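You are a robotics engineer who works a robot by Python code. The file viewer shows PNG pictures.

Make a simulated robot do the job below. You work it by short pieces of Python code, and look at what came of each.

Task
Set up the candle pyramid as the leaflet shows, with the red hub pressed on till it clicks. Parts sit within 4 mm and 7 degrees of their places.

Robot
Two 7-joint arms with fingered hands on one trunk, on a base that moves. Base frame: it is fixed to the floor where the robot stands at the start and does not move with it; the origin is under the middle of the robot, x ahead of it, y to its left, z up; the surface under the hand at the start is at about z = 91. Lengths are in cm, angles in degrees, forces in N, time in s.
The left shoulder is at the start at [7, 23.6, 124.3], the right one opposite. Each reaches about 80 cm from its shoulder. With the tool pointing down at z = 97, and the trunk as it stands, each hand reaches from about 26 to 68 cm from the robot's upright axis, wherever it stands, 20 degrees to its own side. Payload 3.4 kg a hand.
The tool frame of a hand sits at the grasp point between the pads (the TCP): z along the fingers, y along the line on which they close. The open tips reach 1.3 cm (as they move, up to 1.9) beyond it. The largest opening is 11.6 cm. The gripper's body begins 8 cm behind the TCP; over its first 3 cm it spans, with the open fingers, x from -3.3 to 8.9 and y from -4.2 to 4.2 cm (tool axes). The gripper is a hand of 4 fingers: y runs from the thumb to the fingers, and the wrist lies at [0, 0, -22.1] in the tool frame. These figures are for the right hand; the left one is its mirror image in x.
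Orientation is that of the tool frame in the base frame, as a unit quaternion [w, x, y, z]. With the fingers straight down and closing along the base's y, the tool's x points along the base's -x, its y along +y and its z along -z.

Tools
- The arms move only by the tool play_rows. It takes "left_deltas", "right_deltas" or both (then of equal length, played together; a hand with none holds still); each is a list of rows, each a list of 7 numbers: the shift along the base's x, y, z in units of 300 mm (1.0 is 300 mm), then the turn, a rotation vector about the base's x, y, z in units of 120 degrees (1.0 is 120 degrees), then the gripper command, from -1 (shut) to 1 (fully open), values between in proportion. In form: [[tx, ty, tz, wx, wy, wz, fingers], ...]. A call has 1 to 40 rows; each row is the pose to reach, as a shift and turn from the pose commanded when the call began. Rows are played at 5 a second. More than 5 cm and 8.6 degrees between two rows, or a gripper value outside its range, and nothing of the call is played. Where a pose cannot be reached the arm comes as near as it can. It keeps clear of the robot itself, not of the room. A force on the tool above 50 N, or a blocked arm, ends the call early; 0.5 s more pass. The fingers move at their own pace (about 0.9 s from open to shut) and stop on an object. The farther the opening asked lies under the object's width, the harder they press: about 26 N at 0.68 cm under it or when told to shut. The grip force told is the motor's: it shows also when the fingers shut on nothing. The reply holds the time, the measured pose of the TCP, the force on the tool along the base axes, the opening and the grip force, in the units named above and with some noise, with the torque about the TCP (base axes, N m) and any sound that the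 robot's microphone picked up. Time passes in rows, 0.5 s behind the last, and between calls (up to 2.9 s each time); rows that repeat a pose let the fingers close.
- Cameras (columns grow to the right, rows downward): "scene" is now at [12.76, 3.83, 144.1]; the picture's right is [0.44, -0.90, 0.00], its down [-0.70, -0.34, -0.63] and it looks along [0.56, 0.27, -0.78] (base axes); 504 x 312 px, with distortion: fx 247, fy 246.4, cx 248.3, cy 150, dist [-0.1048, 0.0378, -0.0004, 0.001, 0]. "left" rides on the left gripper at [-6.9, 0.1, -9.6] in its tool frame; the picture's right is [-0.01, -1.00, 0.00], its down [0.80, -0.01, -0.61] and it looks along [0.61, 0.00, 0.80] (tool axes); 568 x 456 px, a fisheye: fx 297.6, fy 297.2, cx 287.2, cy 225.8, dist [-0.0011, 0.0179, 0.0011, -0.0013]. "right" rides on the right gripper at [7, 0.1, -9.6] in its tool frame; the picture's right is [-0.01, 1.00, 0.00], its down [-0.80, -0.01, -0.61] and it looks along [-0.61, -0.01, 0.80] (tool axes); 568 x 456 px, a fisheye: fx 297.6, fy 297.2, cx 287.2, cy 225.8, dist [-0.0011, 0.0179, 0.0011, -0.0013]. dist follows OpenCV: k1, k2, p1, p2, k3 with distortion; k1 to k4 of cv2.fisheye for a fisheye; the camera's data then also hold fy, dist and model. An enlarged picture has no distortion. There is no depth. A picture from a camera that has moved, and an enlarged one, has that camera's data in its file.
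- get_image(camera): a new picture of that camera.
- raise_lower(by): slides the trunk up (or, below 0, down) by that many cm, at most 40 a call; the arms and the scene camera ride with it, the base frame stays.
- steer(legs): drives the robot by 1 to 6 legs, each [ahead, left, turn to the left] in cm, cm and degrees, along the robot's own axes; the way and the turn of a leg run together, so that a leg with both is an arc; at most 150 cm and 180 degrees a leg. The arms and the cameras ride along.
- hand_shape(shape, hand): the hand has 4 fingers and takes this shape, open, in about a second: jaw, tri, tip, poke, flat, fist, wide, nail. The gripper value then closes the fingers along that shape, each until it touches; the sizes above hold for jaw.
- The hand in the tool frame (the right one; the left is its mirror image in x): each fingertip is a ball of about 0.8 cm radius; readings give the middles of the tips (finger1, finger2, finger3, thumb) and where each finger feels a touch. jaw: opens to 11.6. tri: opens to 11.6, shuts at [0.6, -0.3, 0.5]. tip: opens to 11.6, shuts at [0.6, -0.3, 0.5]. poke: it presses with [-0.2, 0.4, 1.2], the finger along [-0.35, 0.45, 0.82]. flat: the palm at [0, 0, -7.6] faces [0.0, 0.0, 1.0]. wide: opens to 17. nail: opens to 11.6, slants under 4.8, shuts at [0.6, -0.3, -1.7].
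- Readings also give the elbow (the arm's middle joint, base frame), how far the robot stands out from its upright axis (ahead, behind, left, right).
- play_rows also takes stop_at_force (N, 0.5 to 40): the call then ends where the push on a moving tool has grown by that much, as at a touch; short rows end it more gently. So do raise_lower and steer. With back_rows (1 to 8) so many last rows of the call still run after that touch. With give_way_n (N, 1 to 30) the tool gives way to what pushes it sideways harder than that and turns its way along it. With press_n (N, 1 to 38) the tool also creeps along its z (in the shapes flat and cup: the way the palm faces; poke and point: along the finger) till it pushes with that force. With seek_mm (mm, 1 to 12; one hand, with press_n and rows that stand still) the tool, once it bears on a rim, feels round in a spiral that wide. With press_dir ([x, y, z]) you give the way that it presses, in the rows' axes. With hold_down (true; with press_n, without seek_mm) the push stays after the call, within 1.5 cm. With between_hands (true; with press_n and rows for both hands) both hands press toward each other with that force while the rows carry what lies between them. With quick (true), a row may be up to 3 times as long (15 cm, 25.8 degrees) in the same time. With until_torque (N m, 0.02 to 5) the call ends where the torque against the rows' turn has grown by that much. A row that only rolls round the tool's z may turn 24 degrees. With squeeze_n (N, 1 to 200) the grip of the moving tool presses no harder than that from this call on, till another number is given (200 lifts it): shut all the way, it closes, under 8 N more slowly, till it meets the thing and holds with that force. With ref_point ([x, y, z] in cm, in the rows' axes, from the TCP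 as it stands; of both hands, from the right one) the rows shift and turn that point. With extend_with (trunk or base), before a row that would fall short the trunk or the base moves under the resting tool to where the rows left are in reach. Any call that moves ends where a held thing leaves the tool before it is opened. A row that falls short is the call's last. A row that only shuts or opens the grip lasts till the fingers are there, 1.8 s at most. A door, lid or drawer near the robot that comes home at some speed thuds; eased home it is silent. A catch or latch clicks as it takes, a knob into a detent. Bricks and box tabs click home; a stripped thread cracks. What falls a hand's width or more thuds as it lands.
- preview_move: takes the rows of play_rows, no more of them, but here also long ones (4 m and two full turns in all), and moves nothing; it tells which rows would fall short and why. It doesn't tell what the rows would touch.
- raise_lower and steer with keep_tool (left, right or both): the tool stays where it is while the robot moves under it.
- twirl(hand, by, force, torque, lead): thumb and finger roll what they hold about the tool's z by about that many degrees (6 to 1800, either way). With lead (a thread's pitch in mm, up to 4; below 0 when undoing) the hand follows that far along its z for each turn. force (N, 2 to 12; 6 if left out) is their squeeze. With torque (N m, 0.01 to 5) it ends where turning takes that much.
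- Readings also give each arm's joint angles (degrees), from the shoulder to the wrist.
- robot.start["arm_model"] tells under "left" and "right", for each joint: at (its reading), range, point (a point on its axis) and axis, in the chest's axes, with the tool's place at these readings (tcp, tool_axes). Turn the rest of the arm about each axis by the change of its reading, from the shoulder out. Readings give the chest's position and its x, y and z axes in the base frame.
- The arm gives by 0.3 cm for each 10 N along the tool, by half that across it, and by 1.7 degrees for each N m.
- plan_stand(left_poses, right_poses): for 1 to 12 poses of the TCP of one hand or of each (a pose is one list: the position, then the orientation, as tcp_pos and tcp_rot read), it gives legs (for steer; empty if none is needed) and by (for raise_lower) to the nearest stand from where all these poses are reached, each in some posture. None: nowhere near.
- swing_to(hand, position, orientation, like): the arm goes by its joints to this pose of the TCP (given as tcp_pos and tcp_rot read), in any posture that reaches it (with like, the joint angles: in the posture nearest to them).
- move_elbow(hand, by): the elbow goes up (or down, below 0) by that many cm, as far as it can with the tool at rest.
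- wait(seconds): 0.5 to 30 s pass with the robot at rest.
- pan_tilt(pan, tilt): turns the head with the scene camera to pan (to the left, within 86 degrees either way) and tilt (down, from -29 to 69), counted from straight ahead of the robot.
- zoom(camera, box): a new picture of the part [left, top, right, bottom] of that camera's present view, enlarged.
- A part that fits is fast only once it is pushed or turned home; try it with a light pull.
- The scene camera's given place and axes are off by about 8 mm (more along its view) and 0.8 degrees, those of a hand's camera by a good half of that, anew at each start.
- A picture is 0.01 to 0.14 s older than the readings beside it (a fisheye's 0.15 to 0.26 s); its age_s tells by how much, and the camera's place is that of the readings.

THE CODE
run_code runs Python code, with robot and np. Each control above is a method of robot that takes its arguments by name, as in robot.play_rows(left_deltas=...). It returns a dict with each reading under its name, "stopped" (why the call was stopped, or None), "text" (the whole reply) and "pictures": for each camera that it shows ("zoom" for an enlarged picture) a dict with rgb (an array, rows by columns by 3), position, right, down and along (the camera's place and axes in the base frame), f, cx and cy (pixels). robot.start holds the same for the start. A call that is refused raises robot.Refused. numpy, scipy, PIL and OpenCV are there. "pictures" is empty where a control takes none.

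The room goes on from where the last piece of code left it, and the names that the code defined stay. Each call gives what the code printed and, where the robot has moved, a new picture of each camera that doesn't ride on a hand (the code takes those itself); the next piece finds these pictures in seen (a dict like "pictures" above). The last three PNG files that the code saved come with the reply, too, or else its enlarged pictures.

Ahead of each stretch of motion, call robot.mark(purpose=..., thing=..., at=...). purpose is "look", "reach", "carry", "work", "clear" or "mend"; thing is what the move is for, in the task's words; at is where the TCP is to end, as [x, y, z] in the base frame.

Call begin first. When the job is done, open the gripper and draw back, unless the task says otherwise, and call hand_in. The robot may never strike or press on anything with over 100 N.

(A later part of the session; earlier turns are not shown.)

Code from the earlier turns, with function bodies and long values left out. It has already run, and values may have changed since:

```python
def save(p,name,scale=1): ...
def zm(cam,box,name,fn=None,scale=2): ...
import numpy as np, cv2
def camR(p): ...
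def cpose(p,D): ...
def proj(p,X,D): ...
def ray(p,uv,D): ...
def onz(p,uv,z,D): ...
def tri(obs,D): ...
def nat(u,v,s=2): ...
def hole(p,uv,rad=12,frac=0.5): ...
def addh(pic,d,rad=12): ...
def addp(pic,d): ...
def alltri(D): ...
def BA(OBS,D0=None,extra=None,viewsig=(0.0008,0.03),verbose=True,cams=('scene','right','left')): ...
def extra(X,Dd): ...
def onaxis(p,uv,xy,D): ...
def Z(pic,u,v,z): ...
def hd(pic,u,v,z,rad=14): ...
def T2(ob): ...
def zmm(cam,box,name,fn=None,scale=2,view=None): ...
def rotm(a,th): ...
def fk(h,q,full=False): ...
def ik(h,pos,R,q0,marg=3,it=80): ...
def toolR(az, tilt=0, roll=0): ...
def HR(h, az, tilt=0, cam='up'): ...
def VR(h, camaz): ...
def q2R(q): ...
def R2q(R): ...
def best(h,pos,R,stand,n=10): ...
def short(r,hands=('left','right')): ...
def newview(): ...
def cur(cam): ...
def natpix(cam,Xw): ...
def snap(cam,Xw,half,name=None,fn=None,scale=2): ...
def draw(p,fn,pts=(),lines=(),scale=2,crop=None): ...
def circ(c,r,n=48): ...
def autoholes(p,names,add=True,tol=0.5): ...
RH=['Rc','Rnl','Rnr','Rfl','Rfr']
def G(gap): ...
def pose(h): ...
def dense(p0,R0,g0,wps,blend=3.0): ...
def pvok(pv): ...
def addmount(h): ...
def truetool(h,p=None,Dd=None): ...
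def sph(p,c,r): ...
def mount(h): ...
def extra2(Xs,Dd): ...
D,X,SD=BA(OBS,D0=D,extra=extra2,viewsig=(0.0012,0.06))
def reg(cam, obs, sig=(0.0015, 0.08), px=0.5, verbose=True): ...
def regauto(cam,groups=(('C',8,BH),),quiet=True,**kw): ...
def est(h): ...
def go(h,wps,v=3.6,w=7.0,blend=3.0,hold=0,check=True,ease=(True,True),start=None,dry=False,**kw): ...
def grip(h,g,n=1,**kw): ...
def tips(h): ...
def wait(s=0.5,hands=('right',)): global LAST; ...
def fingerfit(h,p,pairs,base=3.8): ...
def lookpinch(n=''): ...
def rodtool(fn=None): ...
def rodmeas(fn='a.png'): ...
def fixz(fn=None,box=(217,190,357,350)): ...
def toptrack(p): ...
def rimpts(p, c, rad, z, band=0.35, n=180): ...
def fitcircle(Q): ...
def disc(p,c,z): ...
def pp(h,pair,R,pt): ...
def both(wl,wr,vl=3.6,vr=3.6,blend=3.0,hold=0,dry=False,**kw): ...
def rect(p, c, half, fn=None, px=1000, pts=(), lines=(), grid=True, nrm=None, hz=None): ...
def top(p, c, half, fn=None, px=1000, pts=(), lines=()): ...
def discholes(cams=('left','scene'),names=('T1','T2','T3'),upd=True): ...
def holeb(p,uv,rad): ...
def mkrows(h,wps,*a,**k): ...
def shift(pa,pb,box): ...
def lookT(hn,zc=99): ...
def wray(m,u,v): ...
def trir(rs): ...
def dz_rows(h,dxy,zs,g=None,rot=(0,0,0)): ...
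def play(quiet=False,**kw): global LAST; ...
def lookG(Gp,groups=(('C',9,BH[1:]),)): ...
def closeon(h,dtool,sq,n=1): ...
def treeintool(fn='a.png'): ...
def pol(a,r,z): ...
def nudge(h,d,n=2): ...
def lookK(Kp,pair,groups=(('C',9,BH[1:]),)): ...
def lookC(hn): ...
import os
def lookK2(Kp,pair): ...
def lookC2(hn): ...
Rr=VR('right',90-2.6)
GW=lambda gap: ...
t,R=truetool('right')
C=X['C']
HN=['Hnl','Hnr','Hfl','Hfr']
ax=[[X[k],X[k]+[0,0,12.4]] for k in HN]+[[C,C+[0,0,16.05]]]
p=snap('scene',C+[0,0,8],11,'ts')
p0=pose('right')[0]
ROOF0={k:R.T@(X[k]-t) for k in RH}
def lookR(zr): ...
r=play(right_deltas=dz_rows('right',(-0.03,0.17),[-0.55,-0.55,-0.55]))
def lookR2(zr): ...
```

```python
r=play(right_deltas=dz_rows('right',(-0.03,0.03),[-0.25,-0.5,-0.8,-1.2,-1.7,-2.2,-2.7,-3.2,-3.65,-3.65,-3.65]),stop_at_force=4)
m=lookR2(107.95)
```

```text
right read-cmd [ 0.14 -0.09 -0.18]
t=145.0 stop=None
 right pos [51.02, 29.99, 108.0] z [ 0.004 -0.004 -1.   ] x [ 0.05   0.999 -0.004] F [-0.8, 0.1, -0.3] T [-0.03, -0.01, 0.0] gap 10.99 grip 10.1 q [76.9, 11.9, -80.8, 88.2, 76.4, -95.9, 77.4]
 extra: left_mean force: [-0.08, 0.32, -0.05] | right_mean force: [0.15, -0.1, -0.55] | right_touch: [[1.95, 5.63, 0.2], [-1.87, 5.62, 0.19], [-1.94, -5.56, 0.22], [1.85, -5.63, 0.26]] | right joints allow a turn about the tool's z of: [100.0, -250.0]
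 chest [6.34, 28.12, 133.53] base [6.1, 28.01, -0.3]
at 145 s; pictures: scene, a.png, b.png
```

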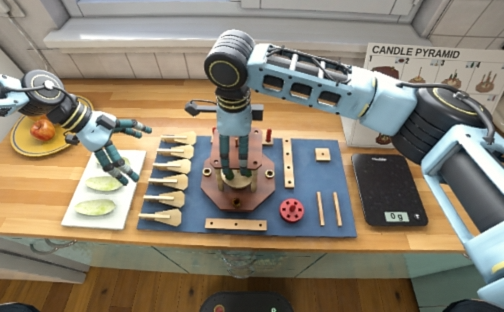

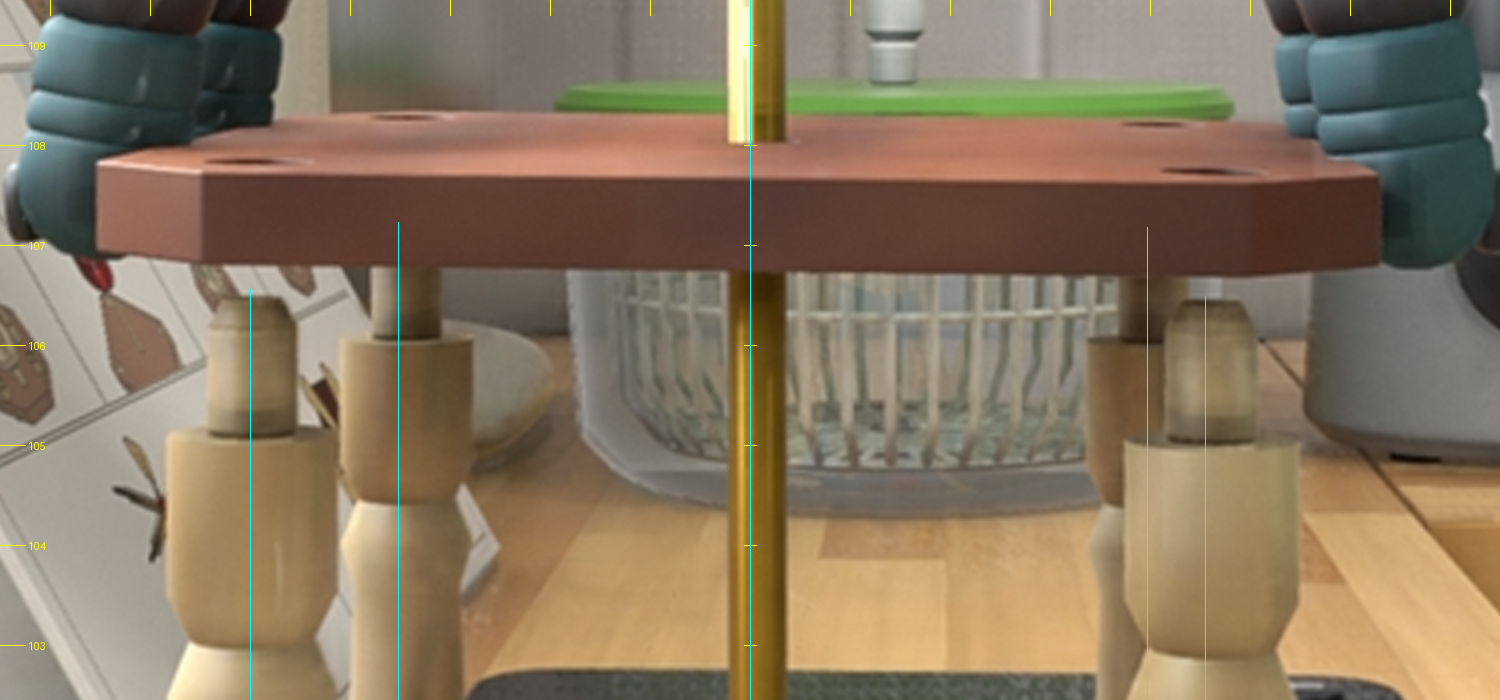

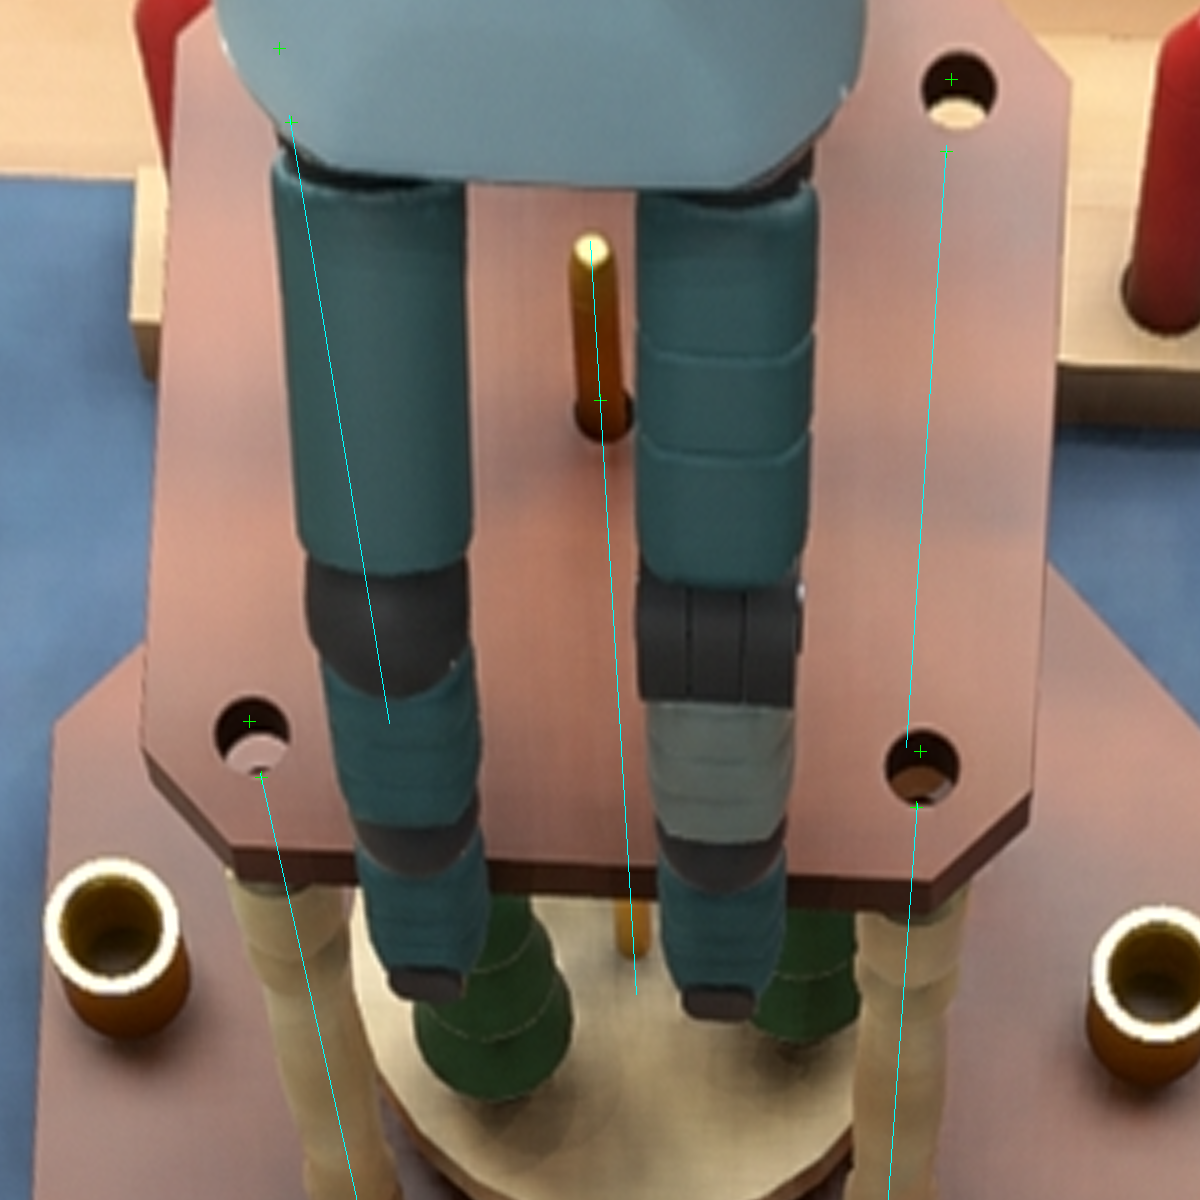

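```python
r=play(right_deltas=dz_rows('right',(0.04,0.02),[-0.3,-0.6,-0.9,-1.2,-1.45,-1.65,-1.75,-1.75]),stop_at_force=4)
m=lookR2(106.35)
```

```text
right read-cmd [ 0.1  -0.07 -0.05]
t=146.8 stop=None
 right pos [51.02, 30.03, 106.38] z [ 0.001 -0.001 -1.   ] x [ 0.045  0.999 -0.001] F [0.2, 0.2, 3.1] T [0.04, 0.16, 0.01] gap 11.0 grip 10.3 q [75.4, 11.9, -81.7, 87.3, 75.1, -94.4, 76.7]
 extra: right_touch: [[1.91, 5.57, 0.21], [-1.83, 5.66, 0.2], [-1.89, -5.6, 0.14], [1.91, -5.53, 0.14]] | right joints allow a turn about the tool's z of: [100.0, -250.0]
 chest [6.28, 28.11, 133.54] base [6.1, 28.01, -0.3]
at 147 s; pictures: scene, a.png, b.png
```

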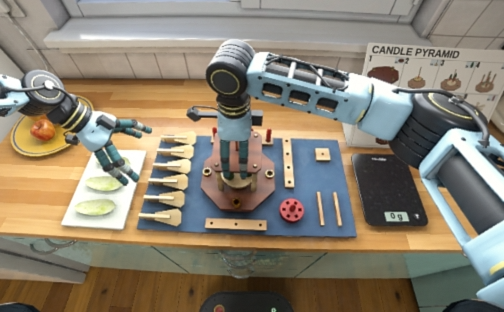

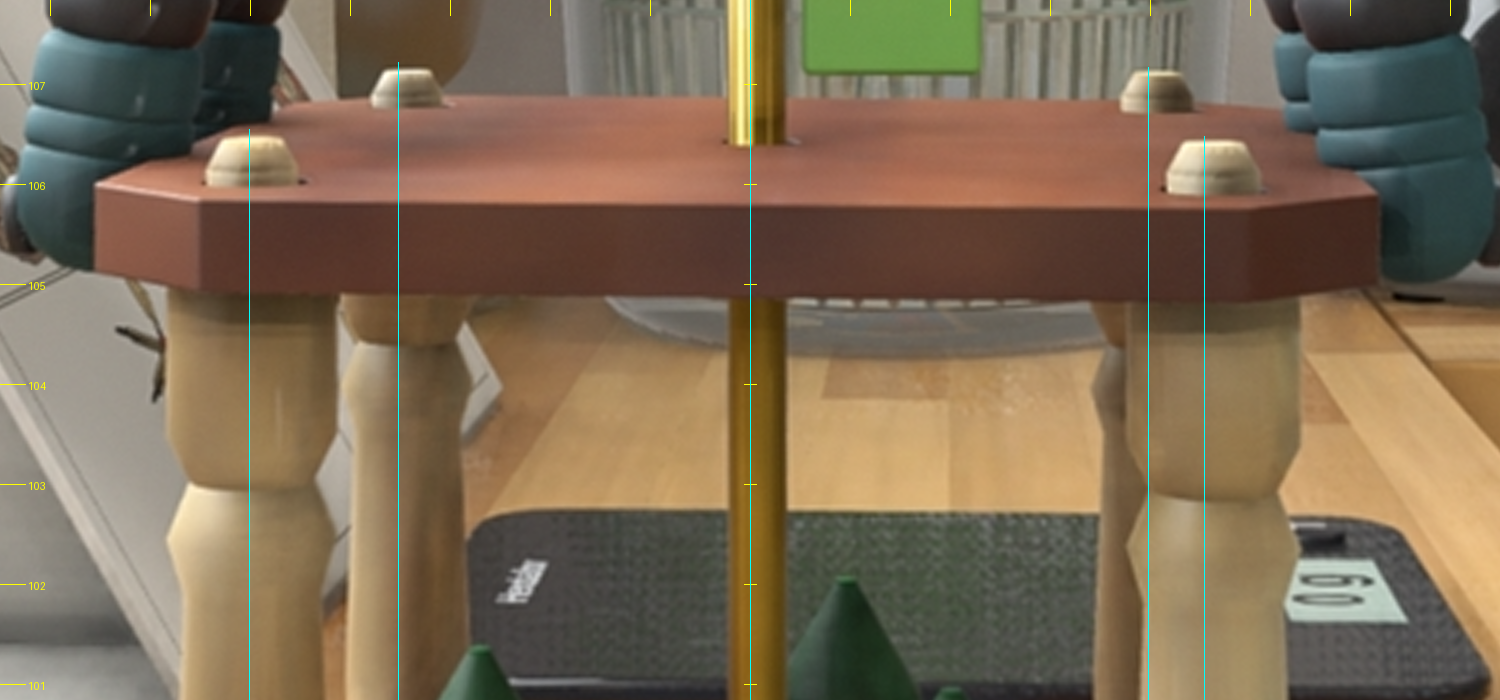

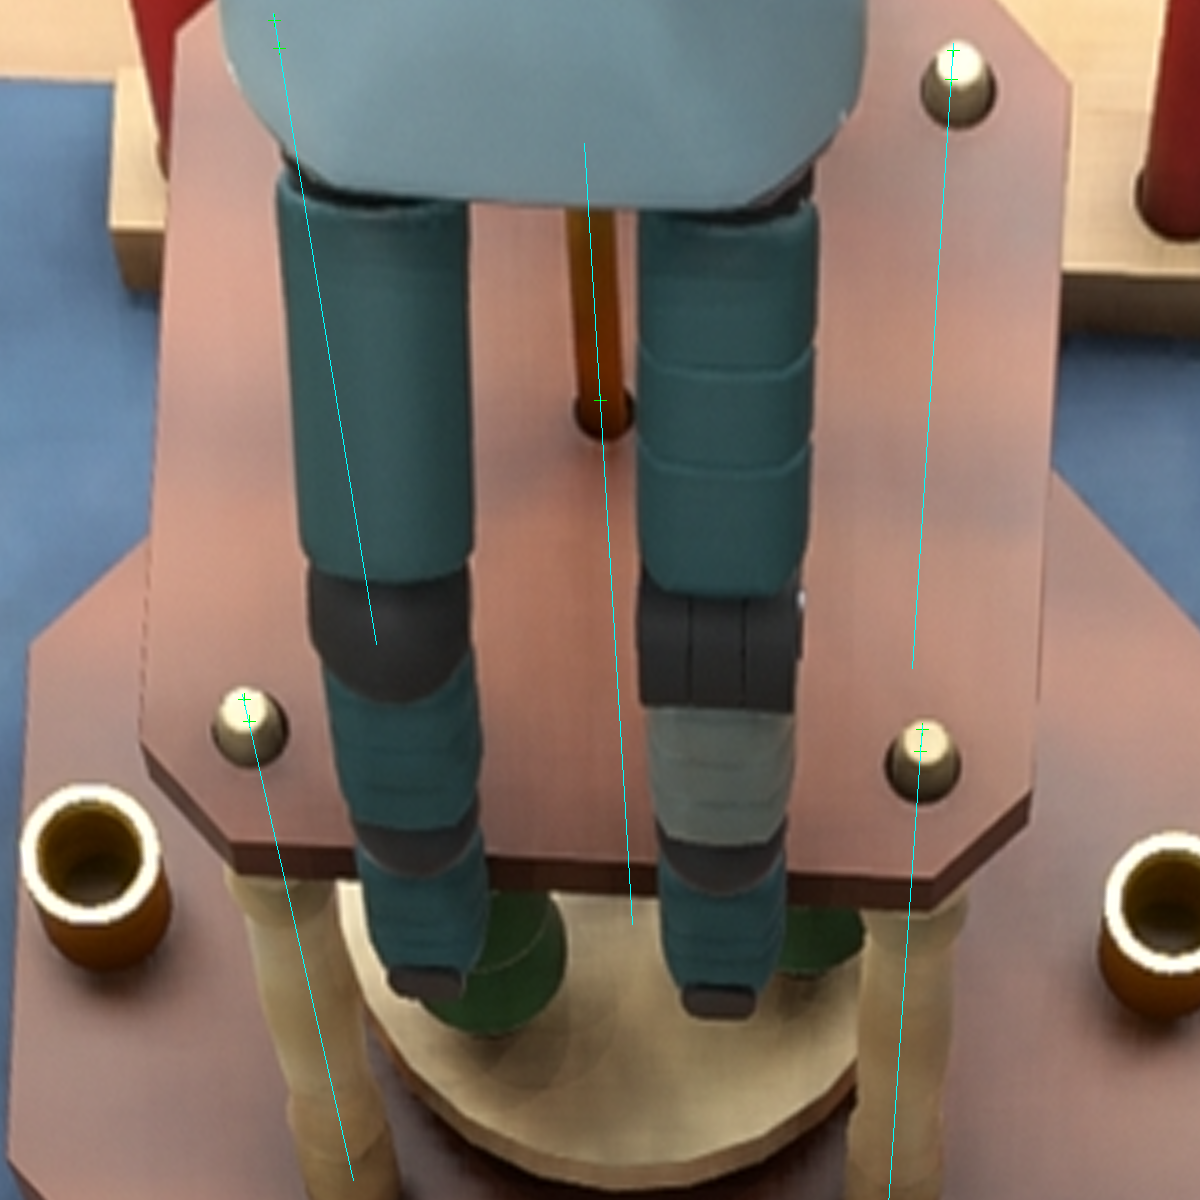

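```python
p=snap('scene',np.array([41.45,16.45,93.85]),5,'ts'); m1=top(p,np.array([41.45,16.45,93.85]),4,'b.png',px=800,lines=[circ([41.45,16.45,93.85],3.0)])
p0=pose('right')[0]
gw=GW(13.0); gh=GW(6.6)
robot.mark(purpose="clear", thing="roof", at=(p0+[0,0,3]).round(1).tolist())
grip('right',gw,n=1)
robot.mark(purpose="reach", thing="red hub", at=[41.45,16.45,93.7])
r=go('right',[(p0+[0,0,3.0],Rr,gw),(p0+[-0.5,-6.5,3.2],Rr,gw),([41.4,16.45,106],Rr,gh),([41.4,16.45,95.9],Rr,gh)],v=3.0,blend=2.0,hold=2)
print(r['right_fingertips'])
save(cur('right'),'a.png',2)
```

```text
right read-cmd [ 0.   -0.14 -0.28]
t=147.8 stop=None
 right pos [50.92, 29.96, 106.15] z [ 0.006 -0.003 -1.   ] x [ 0.048  0.999 -0.003] F [0.6, -0.8, -0.9] T [0.02, -0.02, 0.02] gap 12.79 grip 0.1 q [75.3, 11.9, -81.9, 87.7, 74.9, -94.3, 77.1]
 extra: left_mean force: [-0.37, 0.05, 0.4] | right_mean force: [0.2, -0.31, 1.06] | right joints allow a turn about the tool's z of: [100.0, -250.0]
 chest [6.33, 28.12, 133.53] base [6.1, 28.01, -0.3]
  right read-cmd [-0.01 -0.24 -0.13]
t=150.9 stop=None
 right pos [41.39, 16.35, 96.05] z [-0.003  0.    -1.   ] x [ 0.048  0.999 -0.   ] F [0.3, -0.1, 0.1] T [0.0, 0.01, -0.02] gap 6.63 grip 0.1 q [60.9, 43.5, -89.1, 119.3, 62.2, -83.8, 80.0]
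 extra: left_mean force: [0.46, -0.05, -0.04] | right_mean force: [-0.13, -0.05, -0.14] | right joints allow a turn about the tool's z of: [120.0, -260.0]
 chest [6.33, 28.0, 133.48] base [6.1, 28.01, -0.3]
[[1.89, 4.19, 0.53], [-1.93, 4.11, 0.49], [-1.92, -4.18, 0.51], [1.86, -4.11, 0.48]]
at 151 s; pictures: scene, b.png, a.png
```

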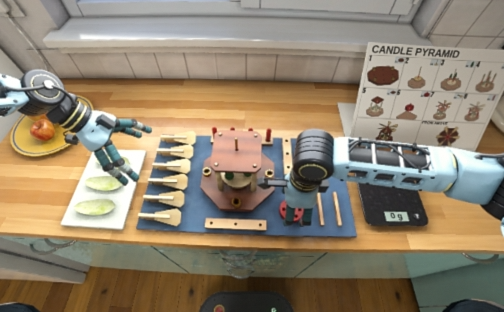

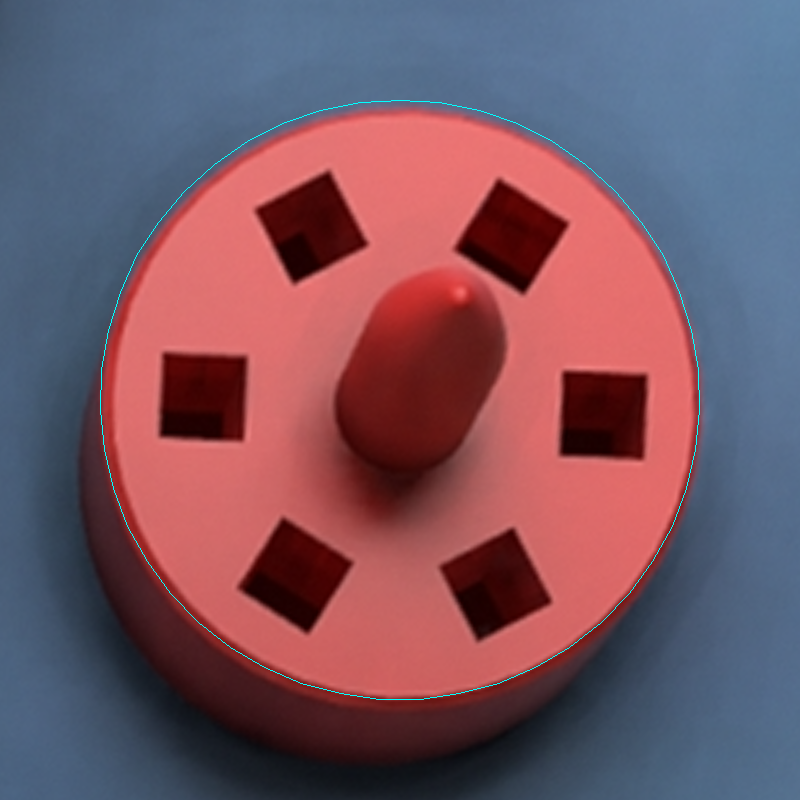

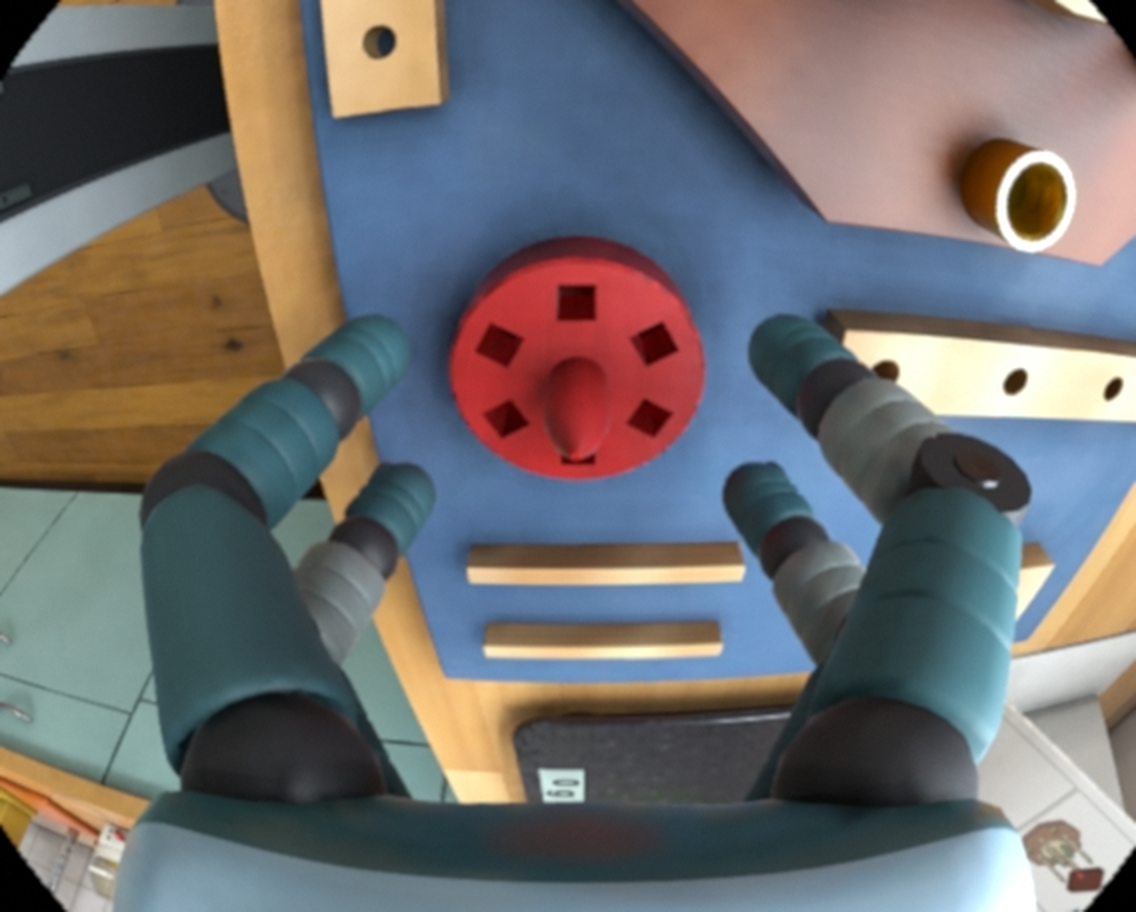

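```python
import cv2
from PIL import Image
t,R=truetool('right'); print(t.round(2))
hc=np.array([41.39,16.42,93.85])
p=snap('right',hc,5,'tr'); m1=top(p,hc,4,'a.png',px=800,lines=[circ(hc,3.0)],pts=[hc+[2*np.cos(np.radians(a-2.6)),2*np.sin(np.radians(a-2.6)),0] for a in range(30,390,60)]+[[t[0],t[1],93.85]])
print(type(m1), m1.keys() if isinstance(m1,dict) else len(m1))
```

```text
[41.52 16.33 96.06]
<class 'dict'> dict_keys(['img', 'c', 's', 'topx', 'w'])
at 151 s; pictures: a.png
```

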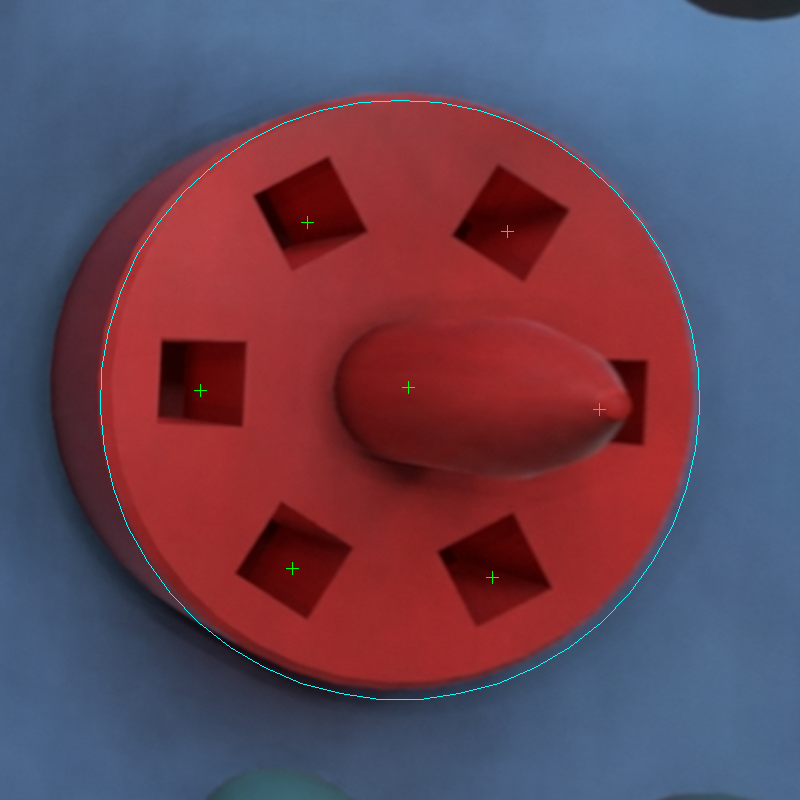

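```python
rows=dz_rows('right',(-0.03,0.04),[-0.9,-1.8,-2.3,-2.3])+dz_rows('right',(-0.03,0.04),[-2.3],g=-1)
r=play(right_deltas=rows,squeeze_n=20); print(r['right_fingertips'])
t,R=truetool('right'); print(t.round(2))
p=snap('right',hc,5,'tr'); m1=top(p,hc,4,'a.png',px=800,lines=[circ(hc,3.0)],pts=[hc+[2*np.cos(np.radians(a-2.6)),2*np.sin(np.radians(a-2.6)),0] for a in range(30,390,60)]+[[t[0],t[1],93.85]])
```

```text
right read-cmd [ 0.   -0.16 -0.12]
t=153.3 stop=None
 right pos [41.37, 16.47, 93.76] z [-0.003  0.    -1.   ] x [ 0.048  0.999 -0.   ] F [-0.1, 0.4, -0.1] T [0.02, -0.03, -0.05] gap 4.31 grip 19.7 q [60.2, 42.7, -91.9, 116.9, 60.2, -80.7, 79.9]
 extra: left_mean force: [0.08, 0.02, -0.2] | right_mean force: [-0.09, -0.12, -0.08] | right_touch: [[1.46, 2.57, 0.49], [-1.55, 2.66, 0.31], [-1.49, -2.58, 0.38], [1.63, -2.47, 0.43]] | right joints allow a turn about the tool's z of: [150.0, -260.0]
 chest [6.23, 27.93, 133.25] base [6.1, 28.01, -0.3]
[[1.92, 2.88, 0.47], [-1.99, 3.0, 0.54], [-1.92, -2.85, 0.46], [1.91, -2.86, 0.37]]
[41.45 16.34 93.78]
at 153 s; pictures: scene, a.png
```

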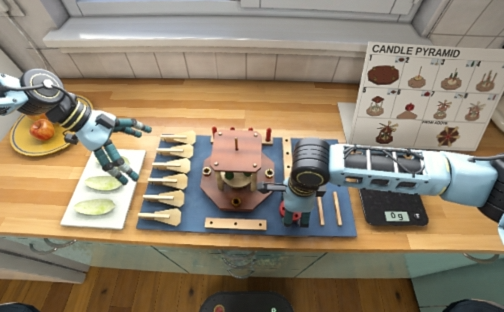

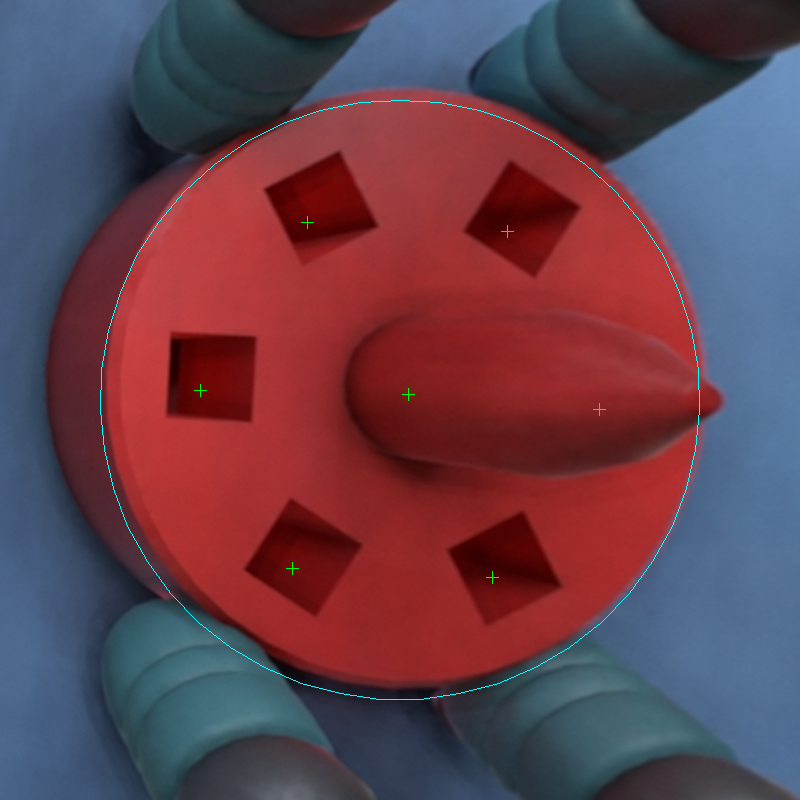

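```python
p0=pose('right')[0]
robot.mark(purpose="carry", thing="red hub", at=[51.0,30.0,111.0])
r=go('right',[(p0+[0,0,14],Rr,-1),([45.5,22,113.8],Rr,-1),([50.97,30.0,114.0],Rr,-1),([50.97,30.0,113.0],Rr,-1)],v=3.0,blend=2.5,hold=2)
print(r['right_fingertips'])
def lookH(zr):
    p=snap('left',C+[0,0,zr-94.5],6,'tl'); ml=rect(p,np.array([C[0],C[1],zr-1.5]),5,'a.png',hz=4,px=1250,lines=ax)
    p=snap('scene',C+[0,0,zr-94.5-2],7,'ts'); top(p,np.array([C[0]-2.5,C[1],zr]),6,'b.png',px=1200,lines=ax+[circ([C[0],C[1],zr],3.0)],pts=[np.array([C[0],C[1],zr])+[2*np.cos(np.radians(a-2.6)),2*np.sin(np.radians(a-2.6)),0] for a in range(30,390,60)]+[np.array([X[k][0],X[k][1],106.8]) for k in HN])
lookH(113.1)
```

```text
right read-cmd [ 0.12 -0.11 -0.28]
t=157.1 stop=None
 right pos [51.05, 30.11, 112.83] z [-0.001  0.001 -1.   ] x [0.04  0.999 0.001] F [0.5, -0.4, -0.9] T [-0.02, -0.01, -0.04] gap 4.16 grip 19.7 q [82.6, 11.4, -78.5, 87.9, 82.2, -99.5, 77.4]
 extra: left_mean force: [-0.01, -0.06, -0.14] | right_mean force: [0.24, -0.25, -0.64] | right_touch: [[1.53, 2.46, 0.39], [-1.46, 2.55, 0.44], [-1.39, -2.63, 0.38], [1.8, -2.39, 0.3]] | right joints allow a turn about the tool's z of: [100.0, -250.0]
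 chest [6.45, 28.15, 133.4] base [6.1, 28.01, -0.3]
[[1.95, 2.85, 0.38], [-1.87, 2.92, 0.38], [-1.92, -2.85, 0.46], [1.88, -2.64, 0.24]]
at 157 s; pictures: scene, a.png, b.png
```

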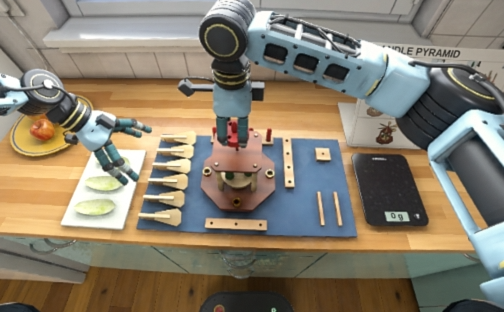

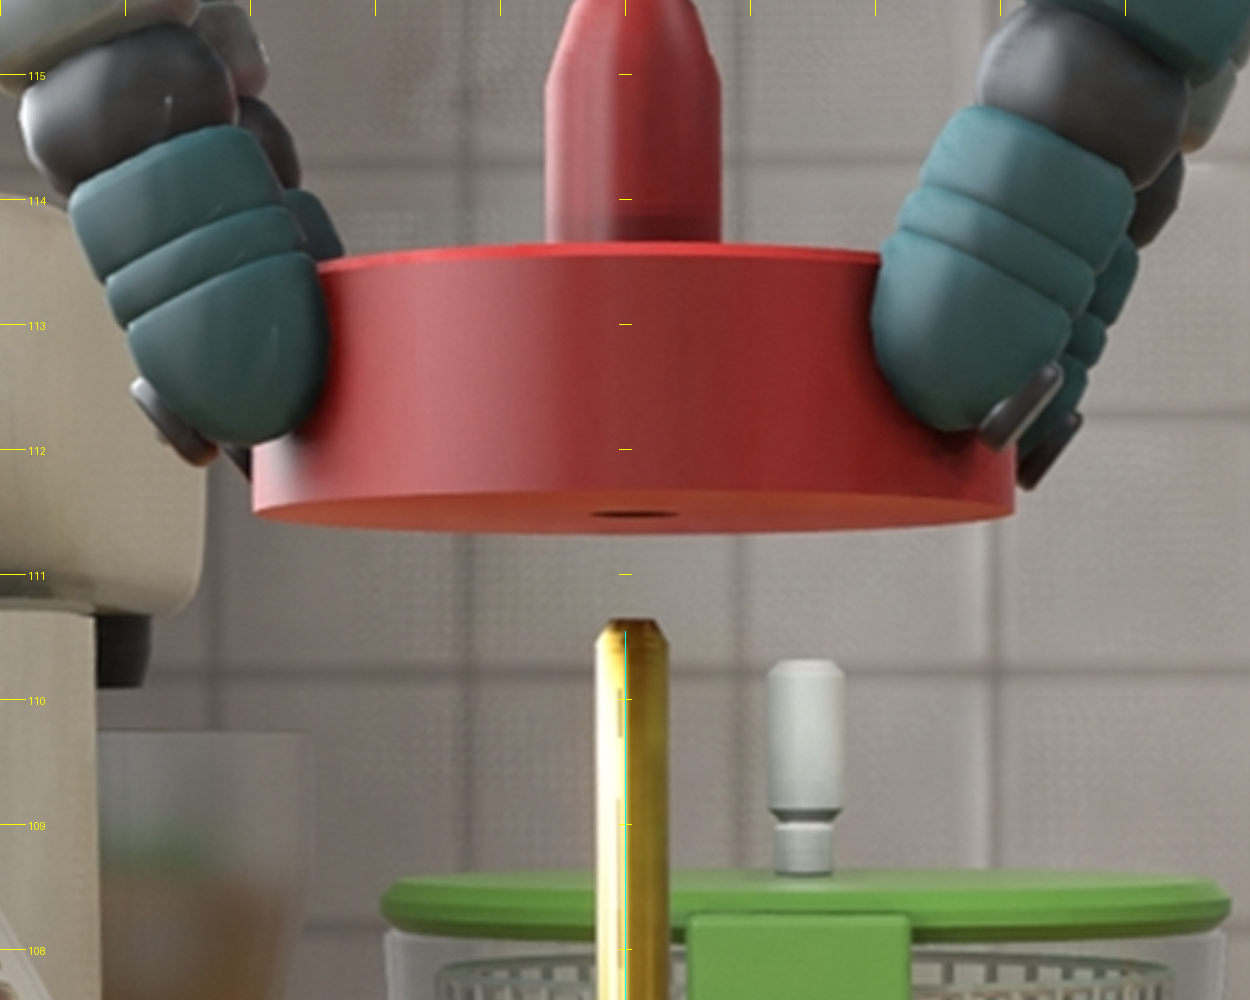

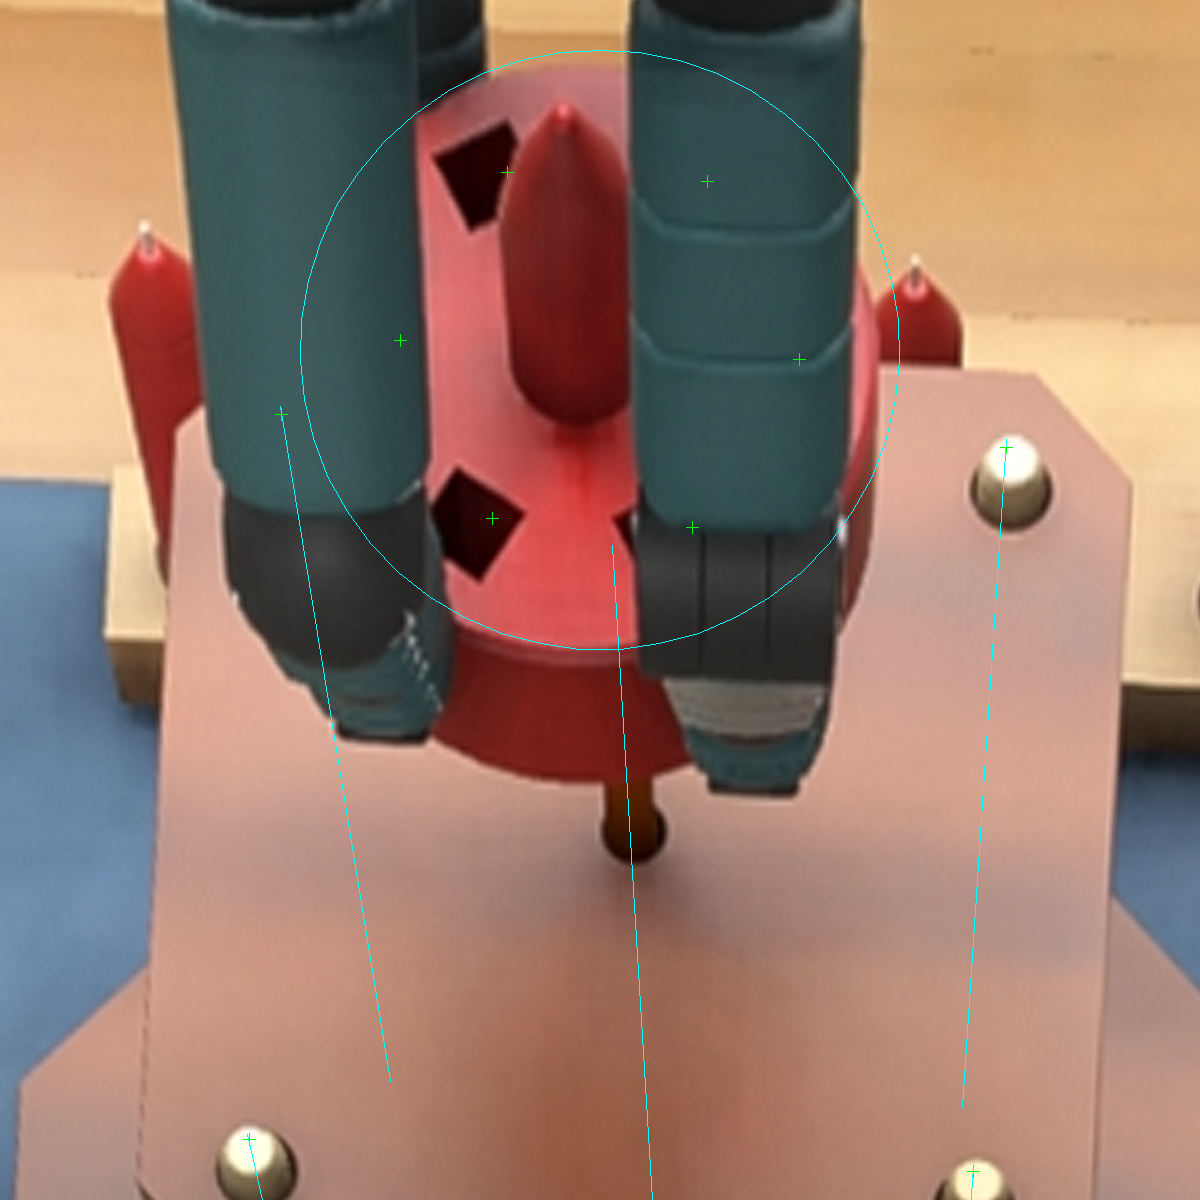

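```python
r=play(right_deltas=dz_rows('right',(0.0,-0.2),[-0.25,-0.25,-0.25,-0.25]))
print(r['right_fingertips'])
lookH(112.8)
```

```text
right read-cmd [ 0.01  0.02 -0.18]
t=158.5 stop=None
 right pos [50.94, 30.04, 112.68] z [-0.001  0.001 -1.   ] x [0.04  0.999 0.001] F [-0.1, -0.1, -0.8] T [0.01, 0.0, -0.01] gap 4.16 grip 20.2 q [82.4, 11.9, -78.6, 88.4, 82.1, -99.4, 77.5]
 extra: left_mean force: [0.07, 0.2, 0.05] | right_mean force: [-0.18, -0.01, -0.25] | right_touch: [[1.5, 2.48, 0.34], [-1.45, 2.52, 0.39], [-1.48, -2.62, 0.47], [1.82, -2.42, 0.36]] | right joints allow a turn about the tool's z of: [100.0, -250.0]
 chest [6.44, 28.14, 133.4] base [6.1, 28.01, -0.3]
[[1.95, 2.85, 0.38], [-1.87, 2.92, 0.38], [-1.92, -2.85, 0.46], [1.88, -2.64, 0.24]]
at 158 s; pictures: scene, a.png, b.png
```

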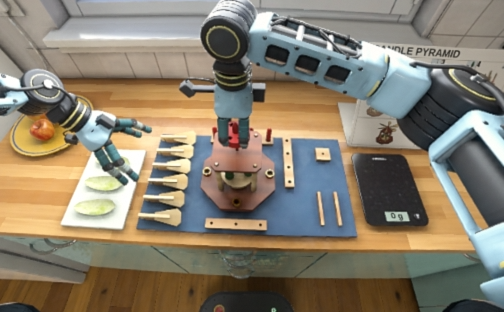

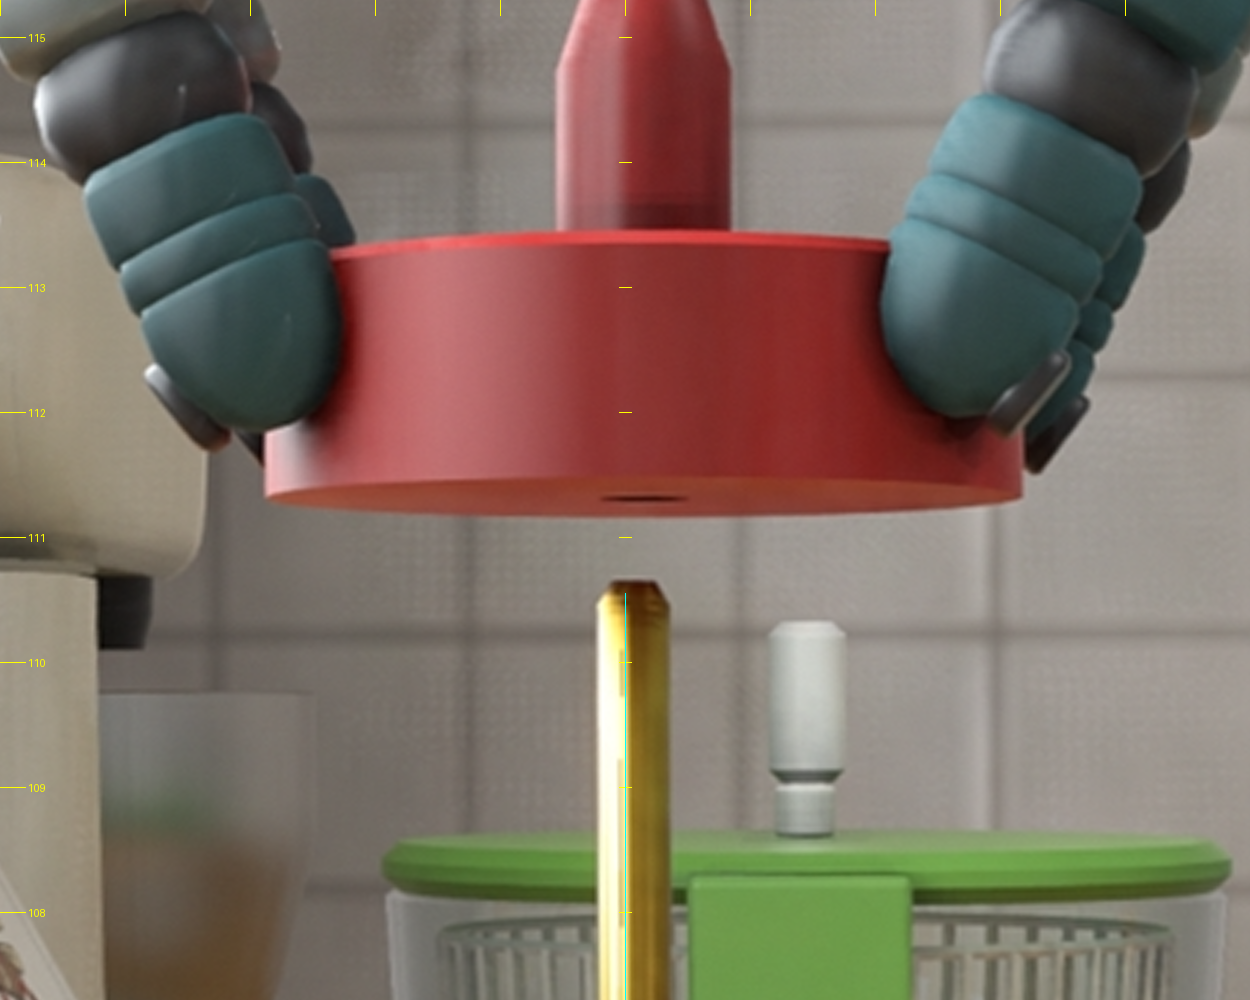

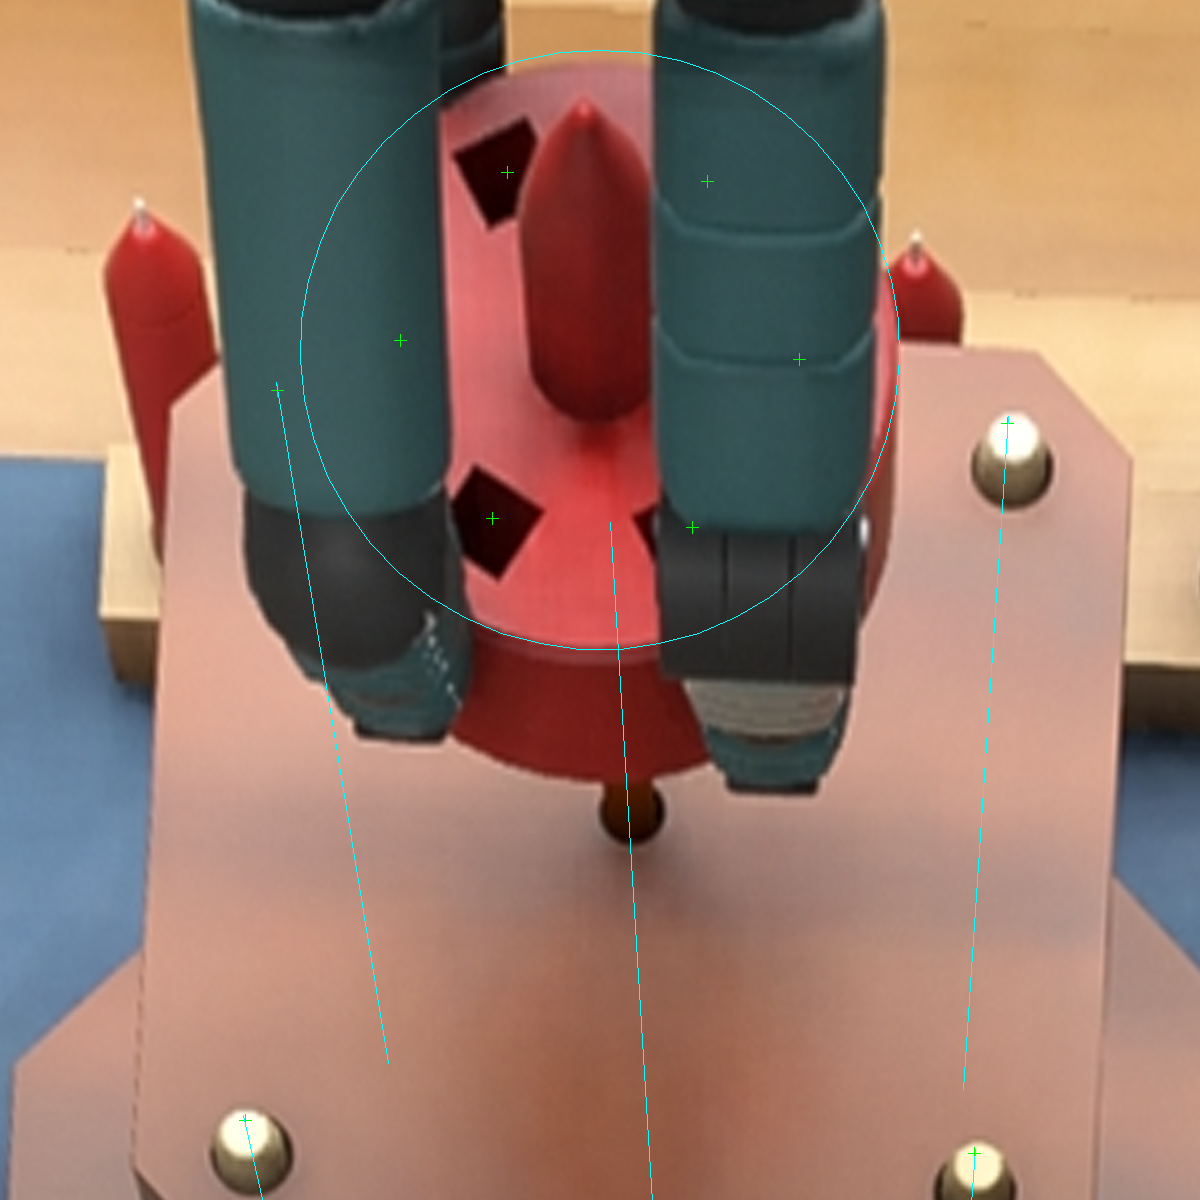

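```python
robot.mark(purpose="work", thing="red hub", at=[51.0,30.0,110.8])
r=play(right_deltas=dz_rows('right',(0.08,-0.01),[-0.3,-0.6,-0.9,-1.2,-1.5,-1.8,-2.1,-2.4]),stop_at_force=4)
print(r['right_fingertips'])
lookH(111.5); os.remove('b.png')
```

```text
right read-cmd [ 0.15 -0.15 -0.14]
t=160.7 stop=None
 right pos [51.16, 29.86, 110.32] z [-0.001  0.001 -1.   ] x [0.04  0.999 0.001] F [0.2, 0.3, 2.6] T [-0.04, 0.0, -0.02] gap 4.11 grip 20.2 q [80.2, 12.1, -80.1, 88.1, 80.0, -97.2, 76.8]
 extra: right_touch: [[1.41, 2.54, 0.36], [-1.49, 2.53, 0.34], [-1.49, -2.6, 0.32], [1.81, -2.43, 0.45]] | right joints allow a turn about the tool's z of: [100.0, -250.0]
 chest [6.4, 28.14, 133.41] base [6.1, 28.01, -0.3]
[[1.95, 2.85, 0.38], [-1.87, 2.92, 0.38], [-1.92, -2.85, 0.46], [1.9, -2.59, 0.43]]
at 161 s; pictures: scene, a.png
```

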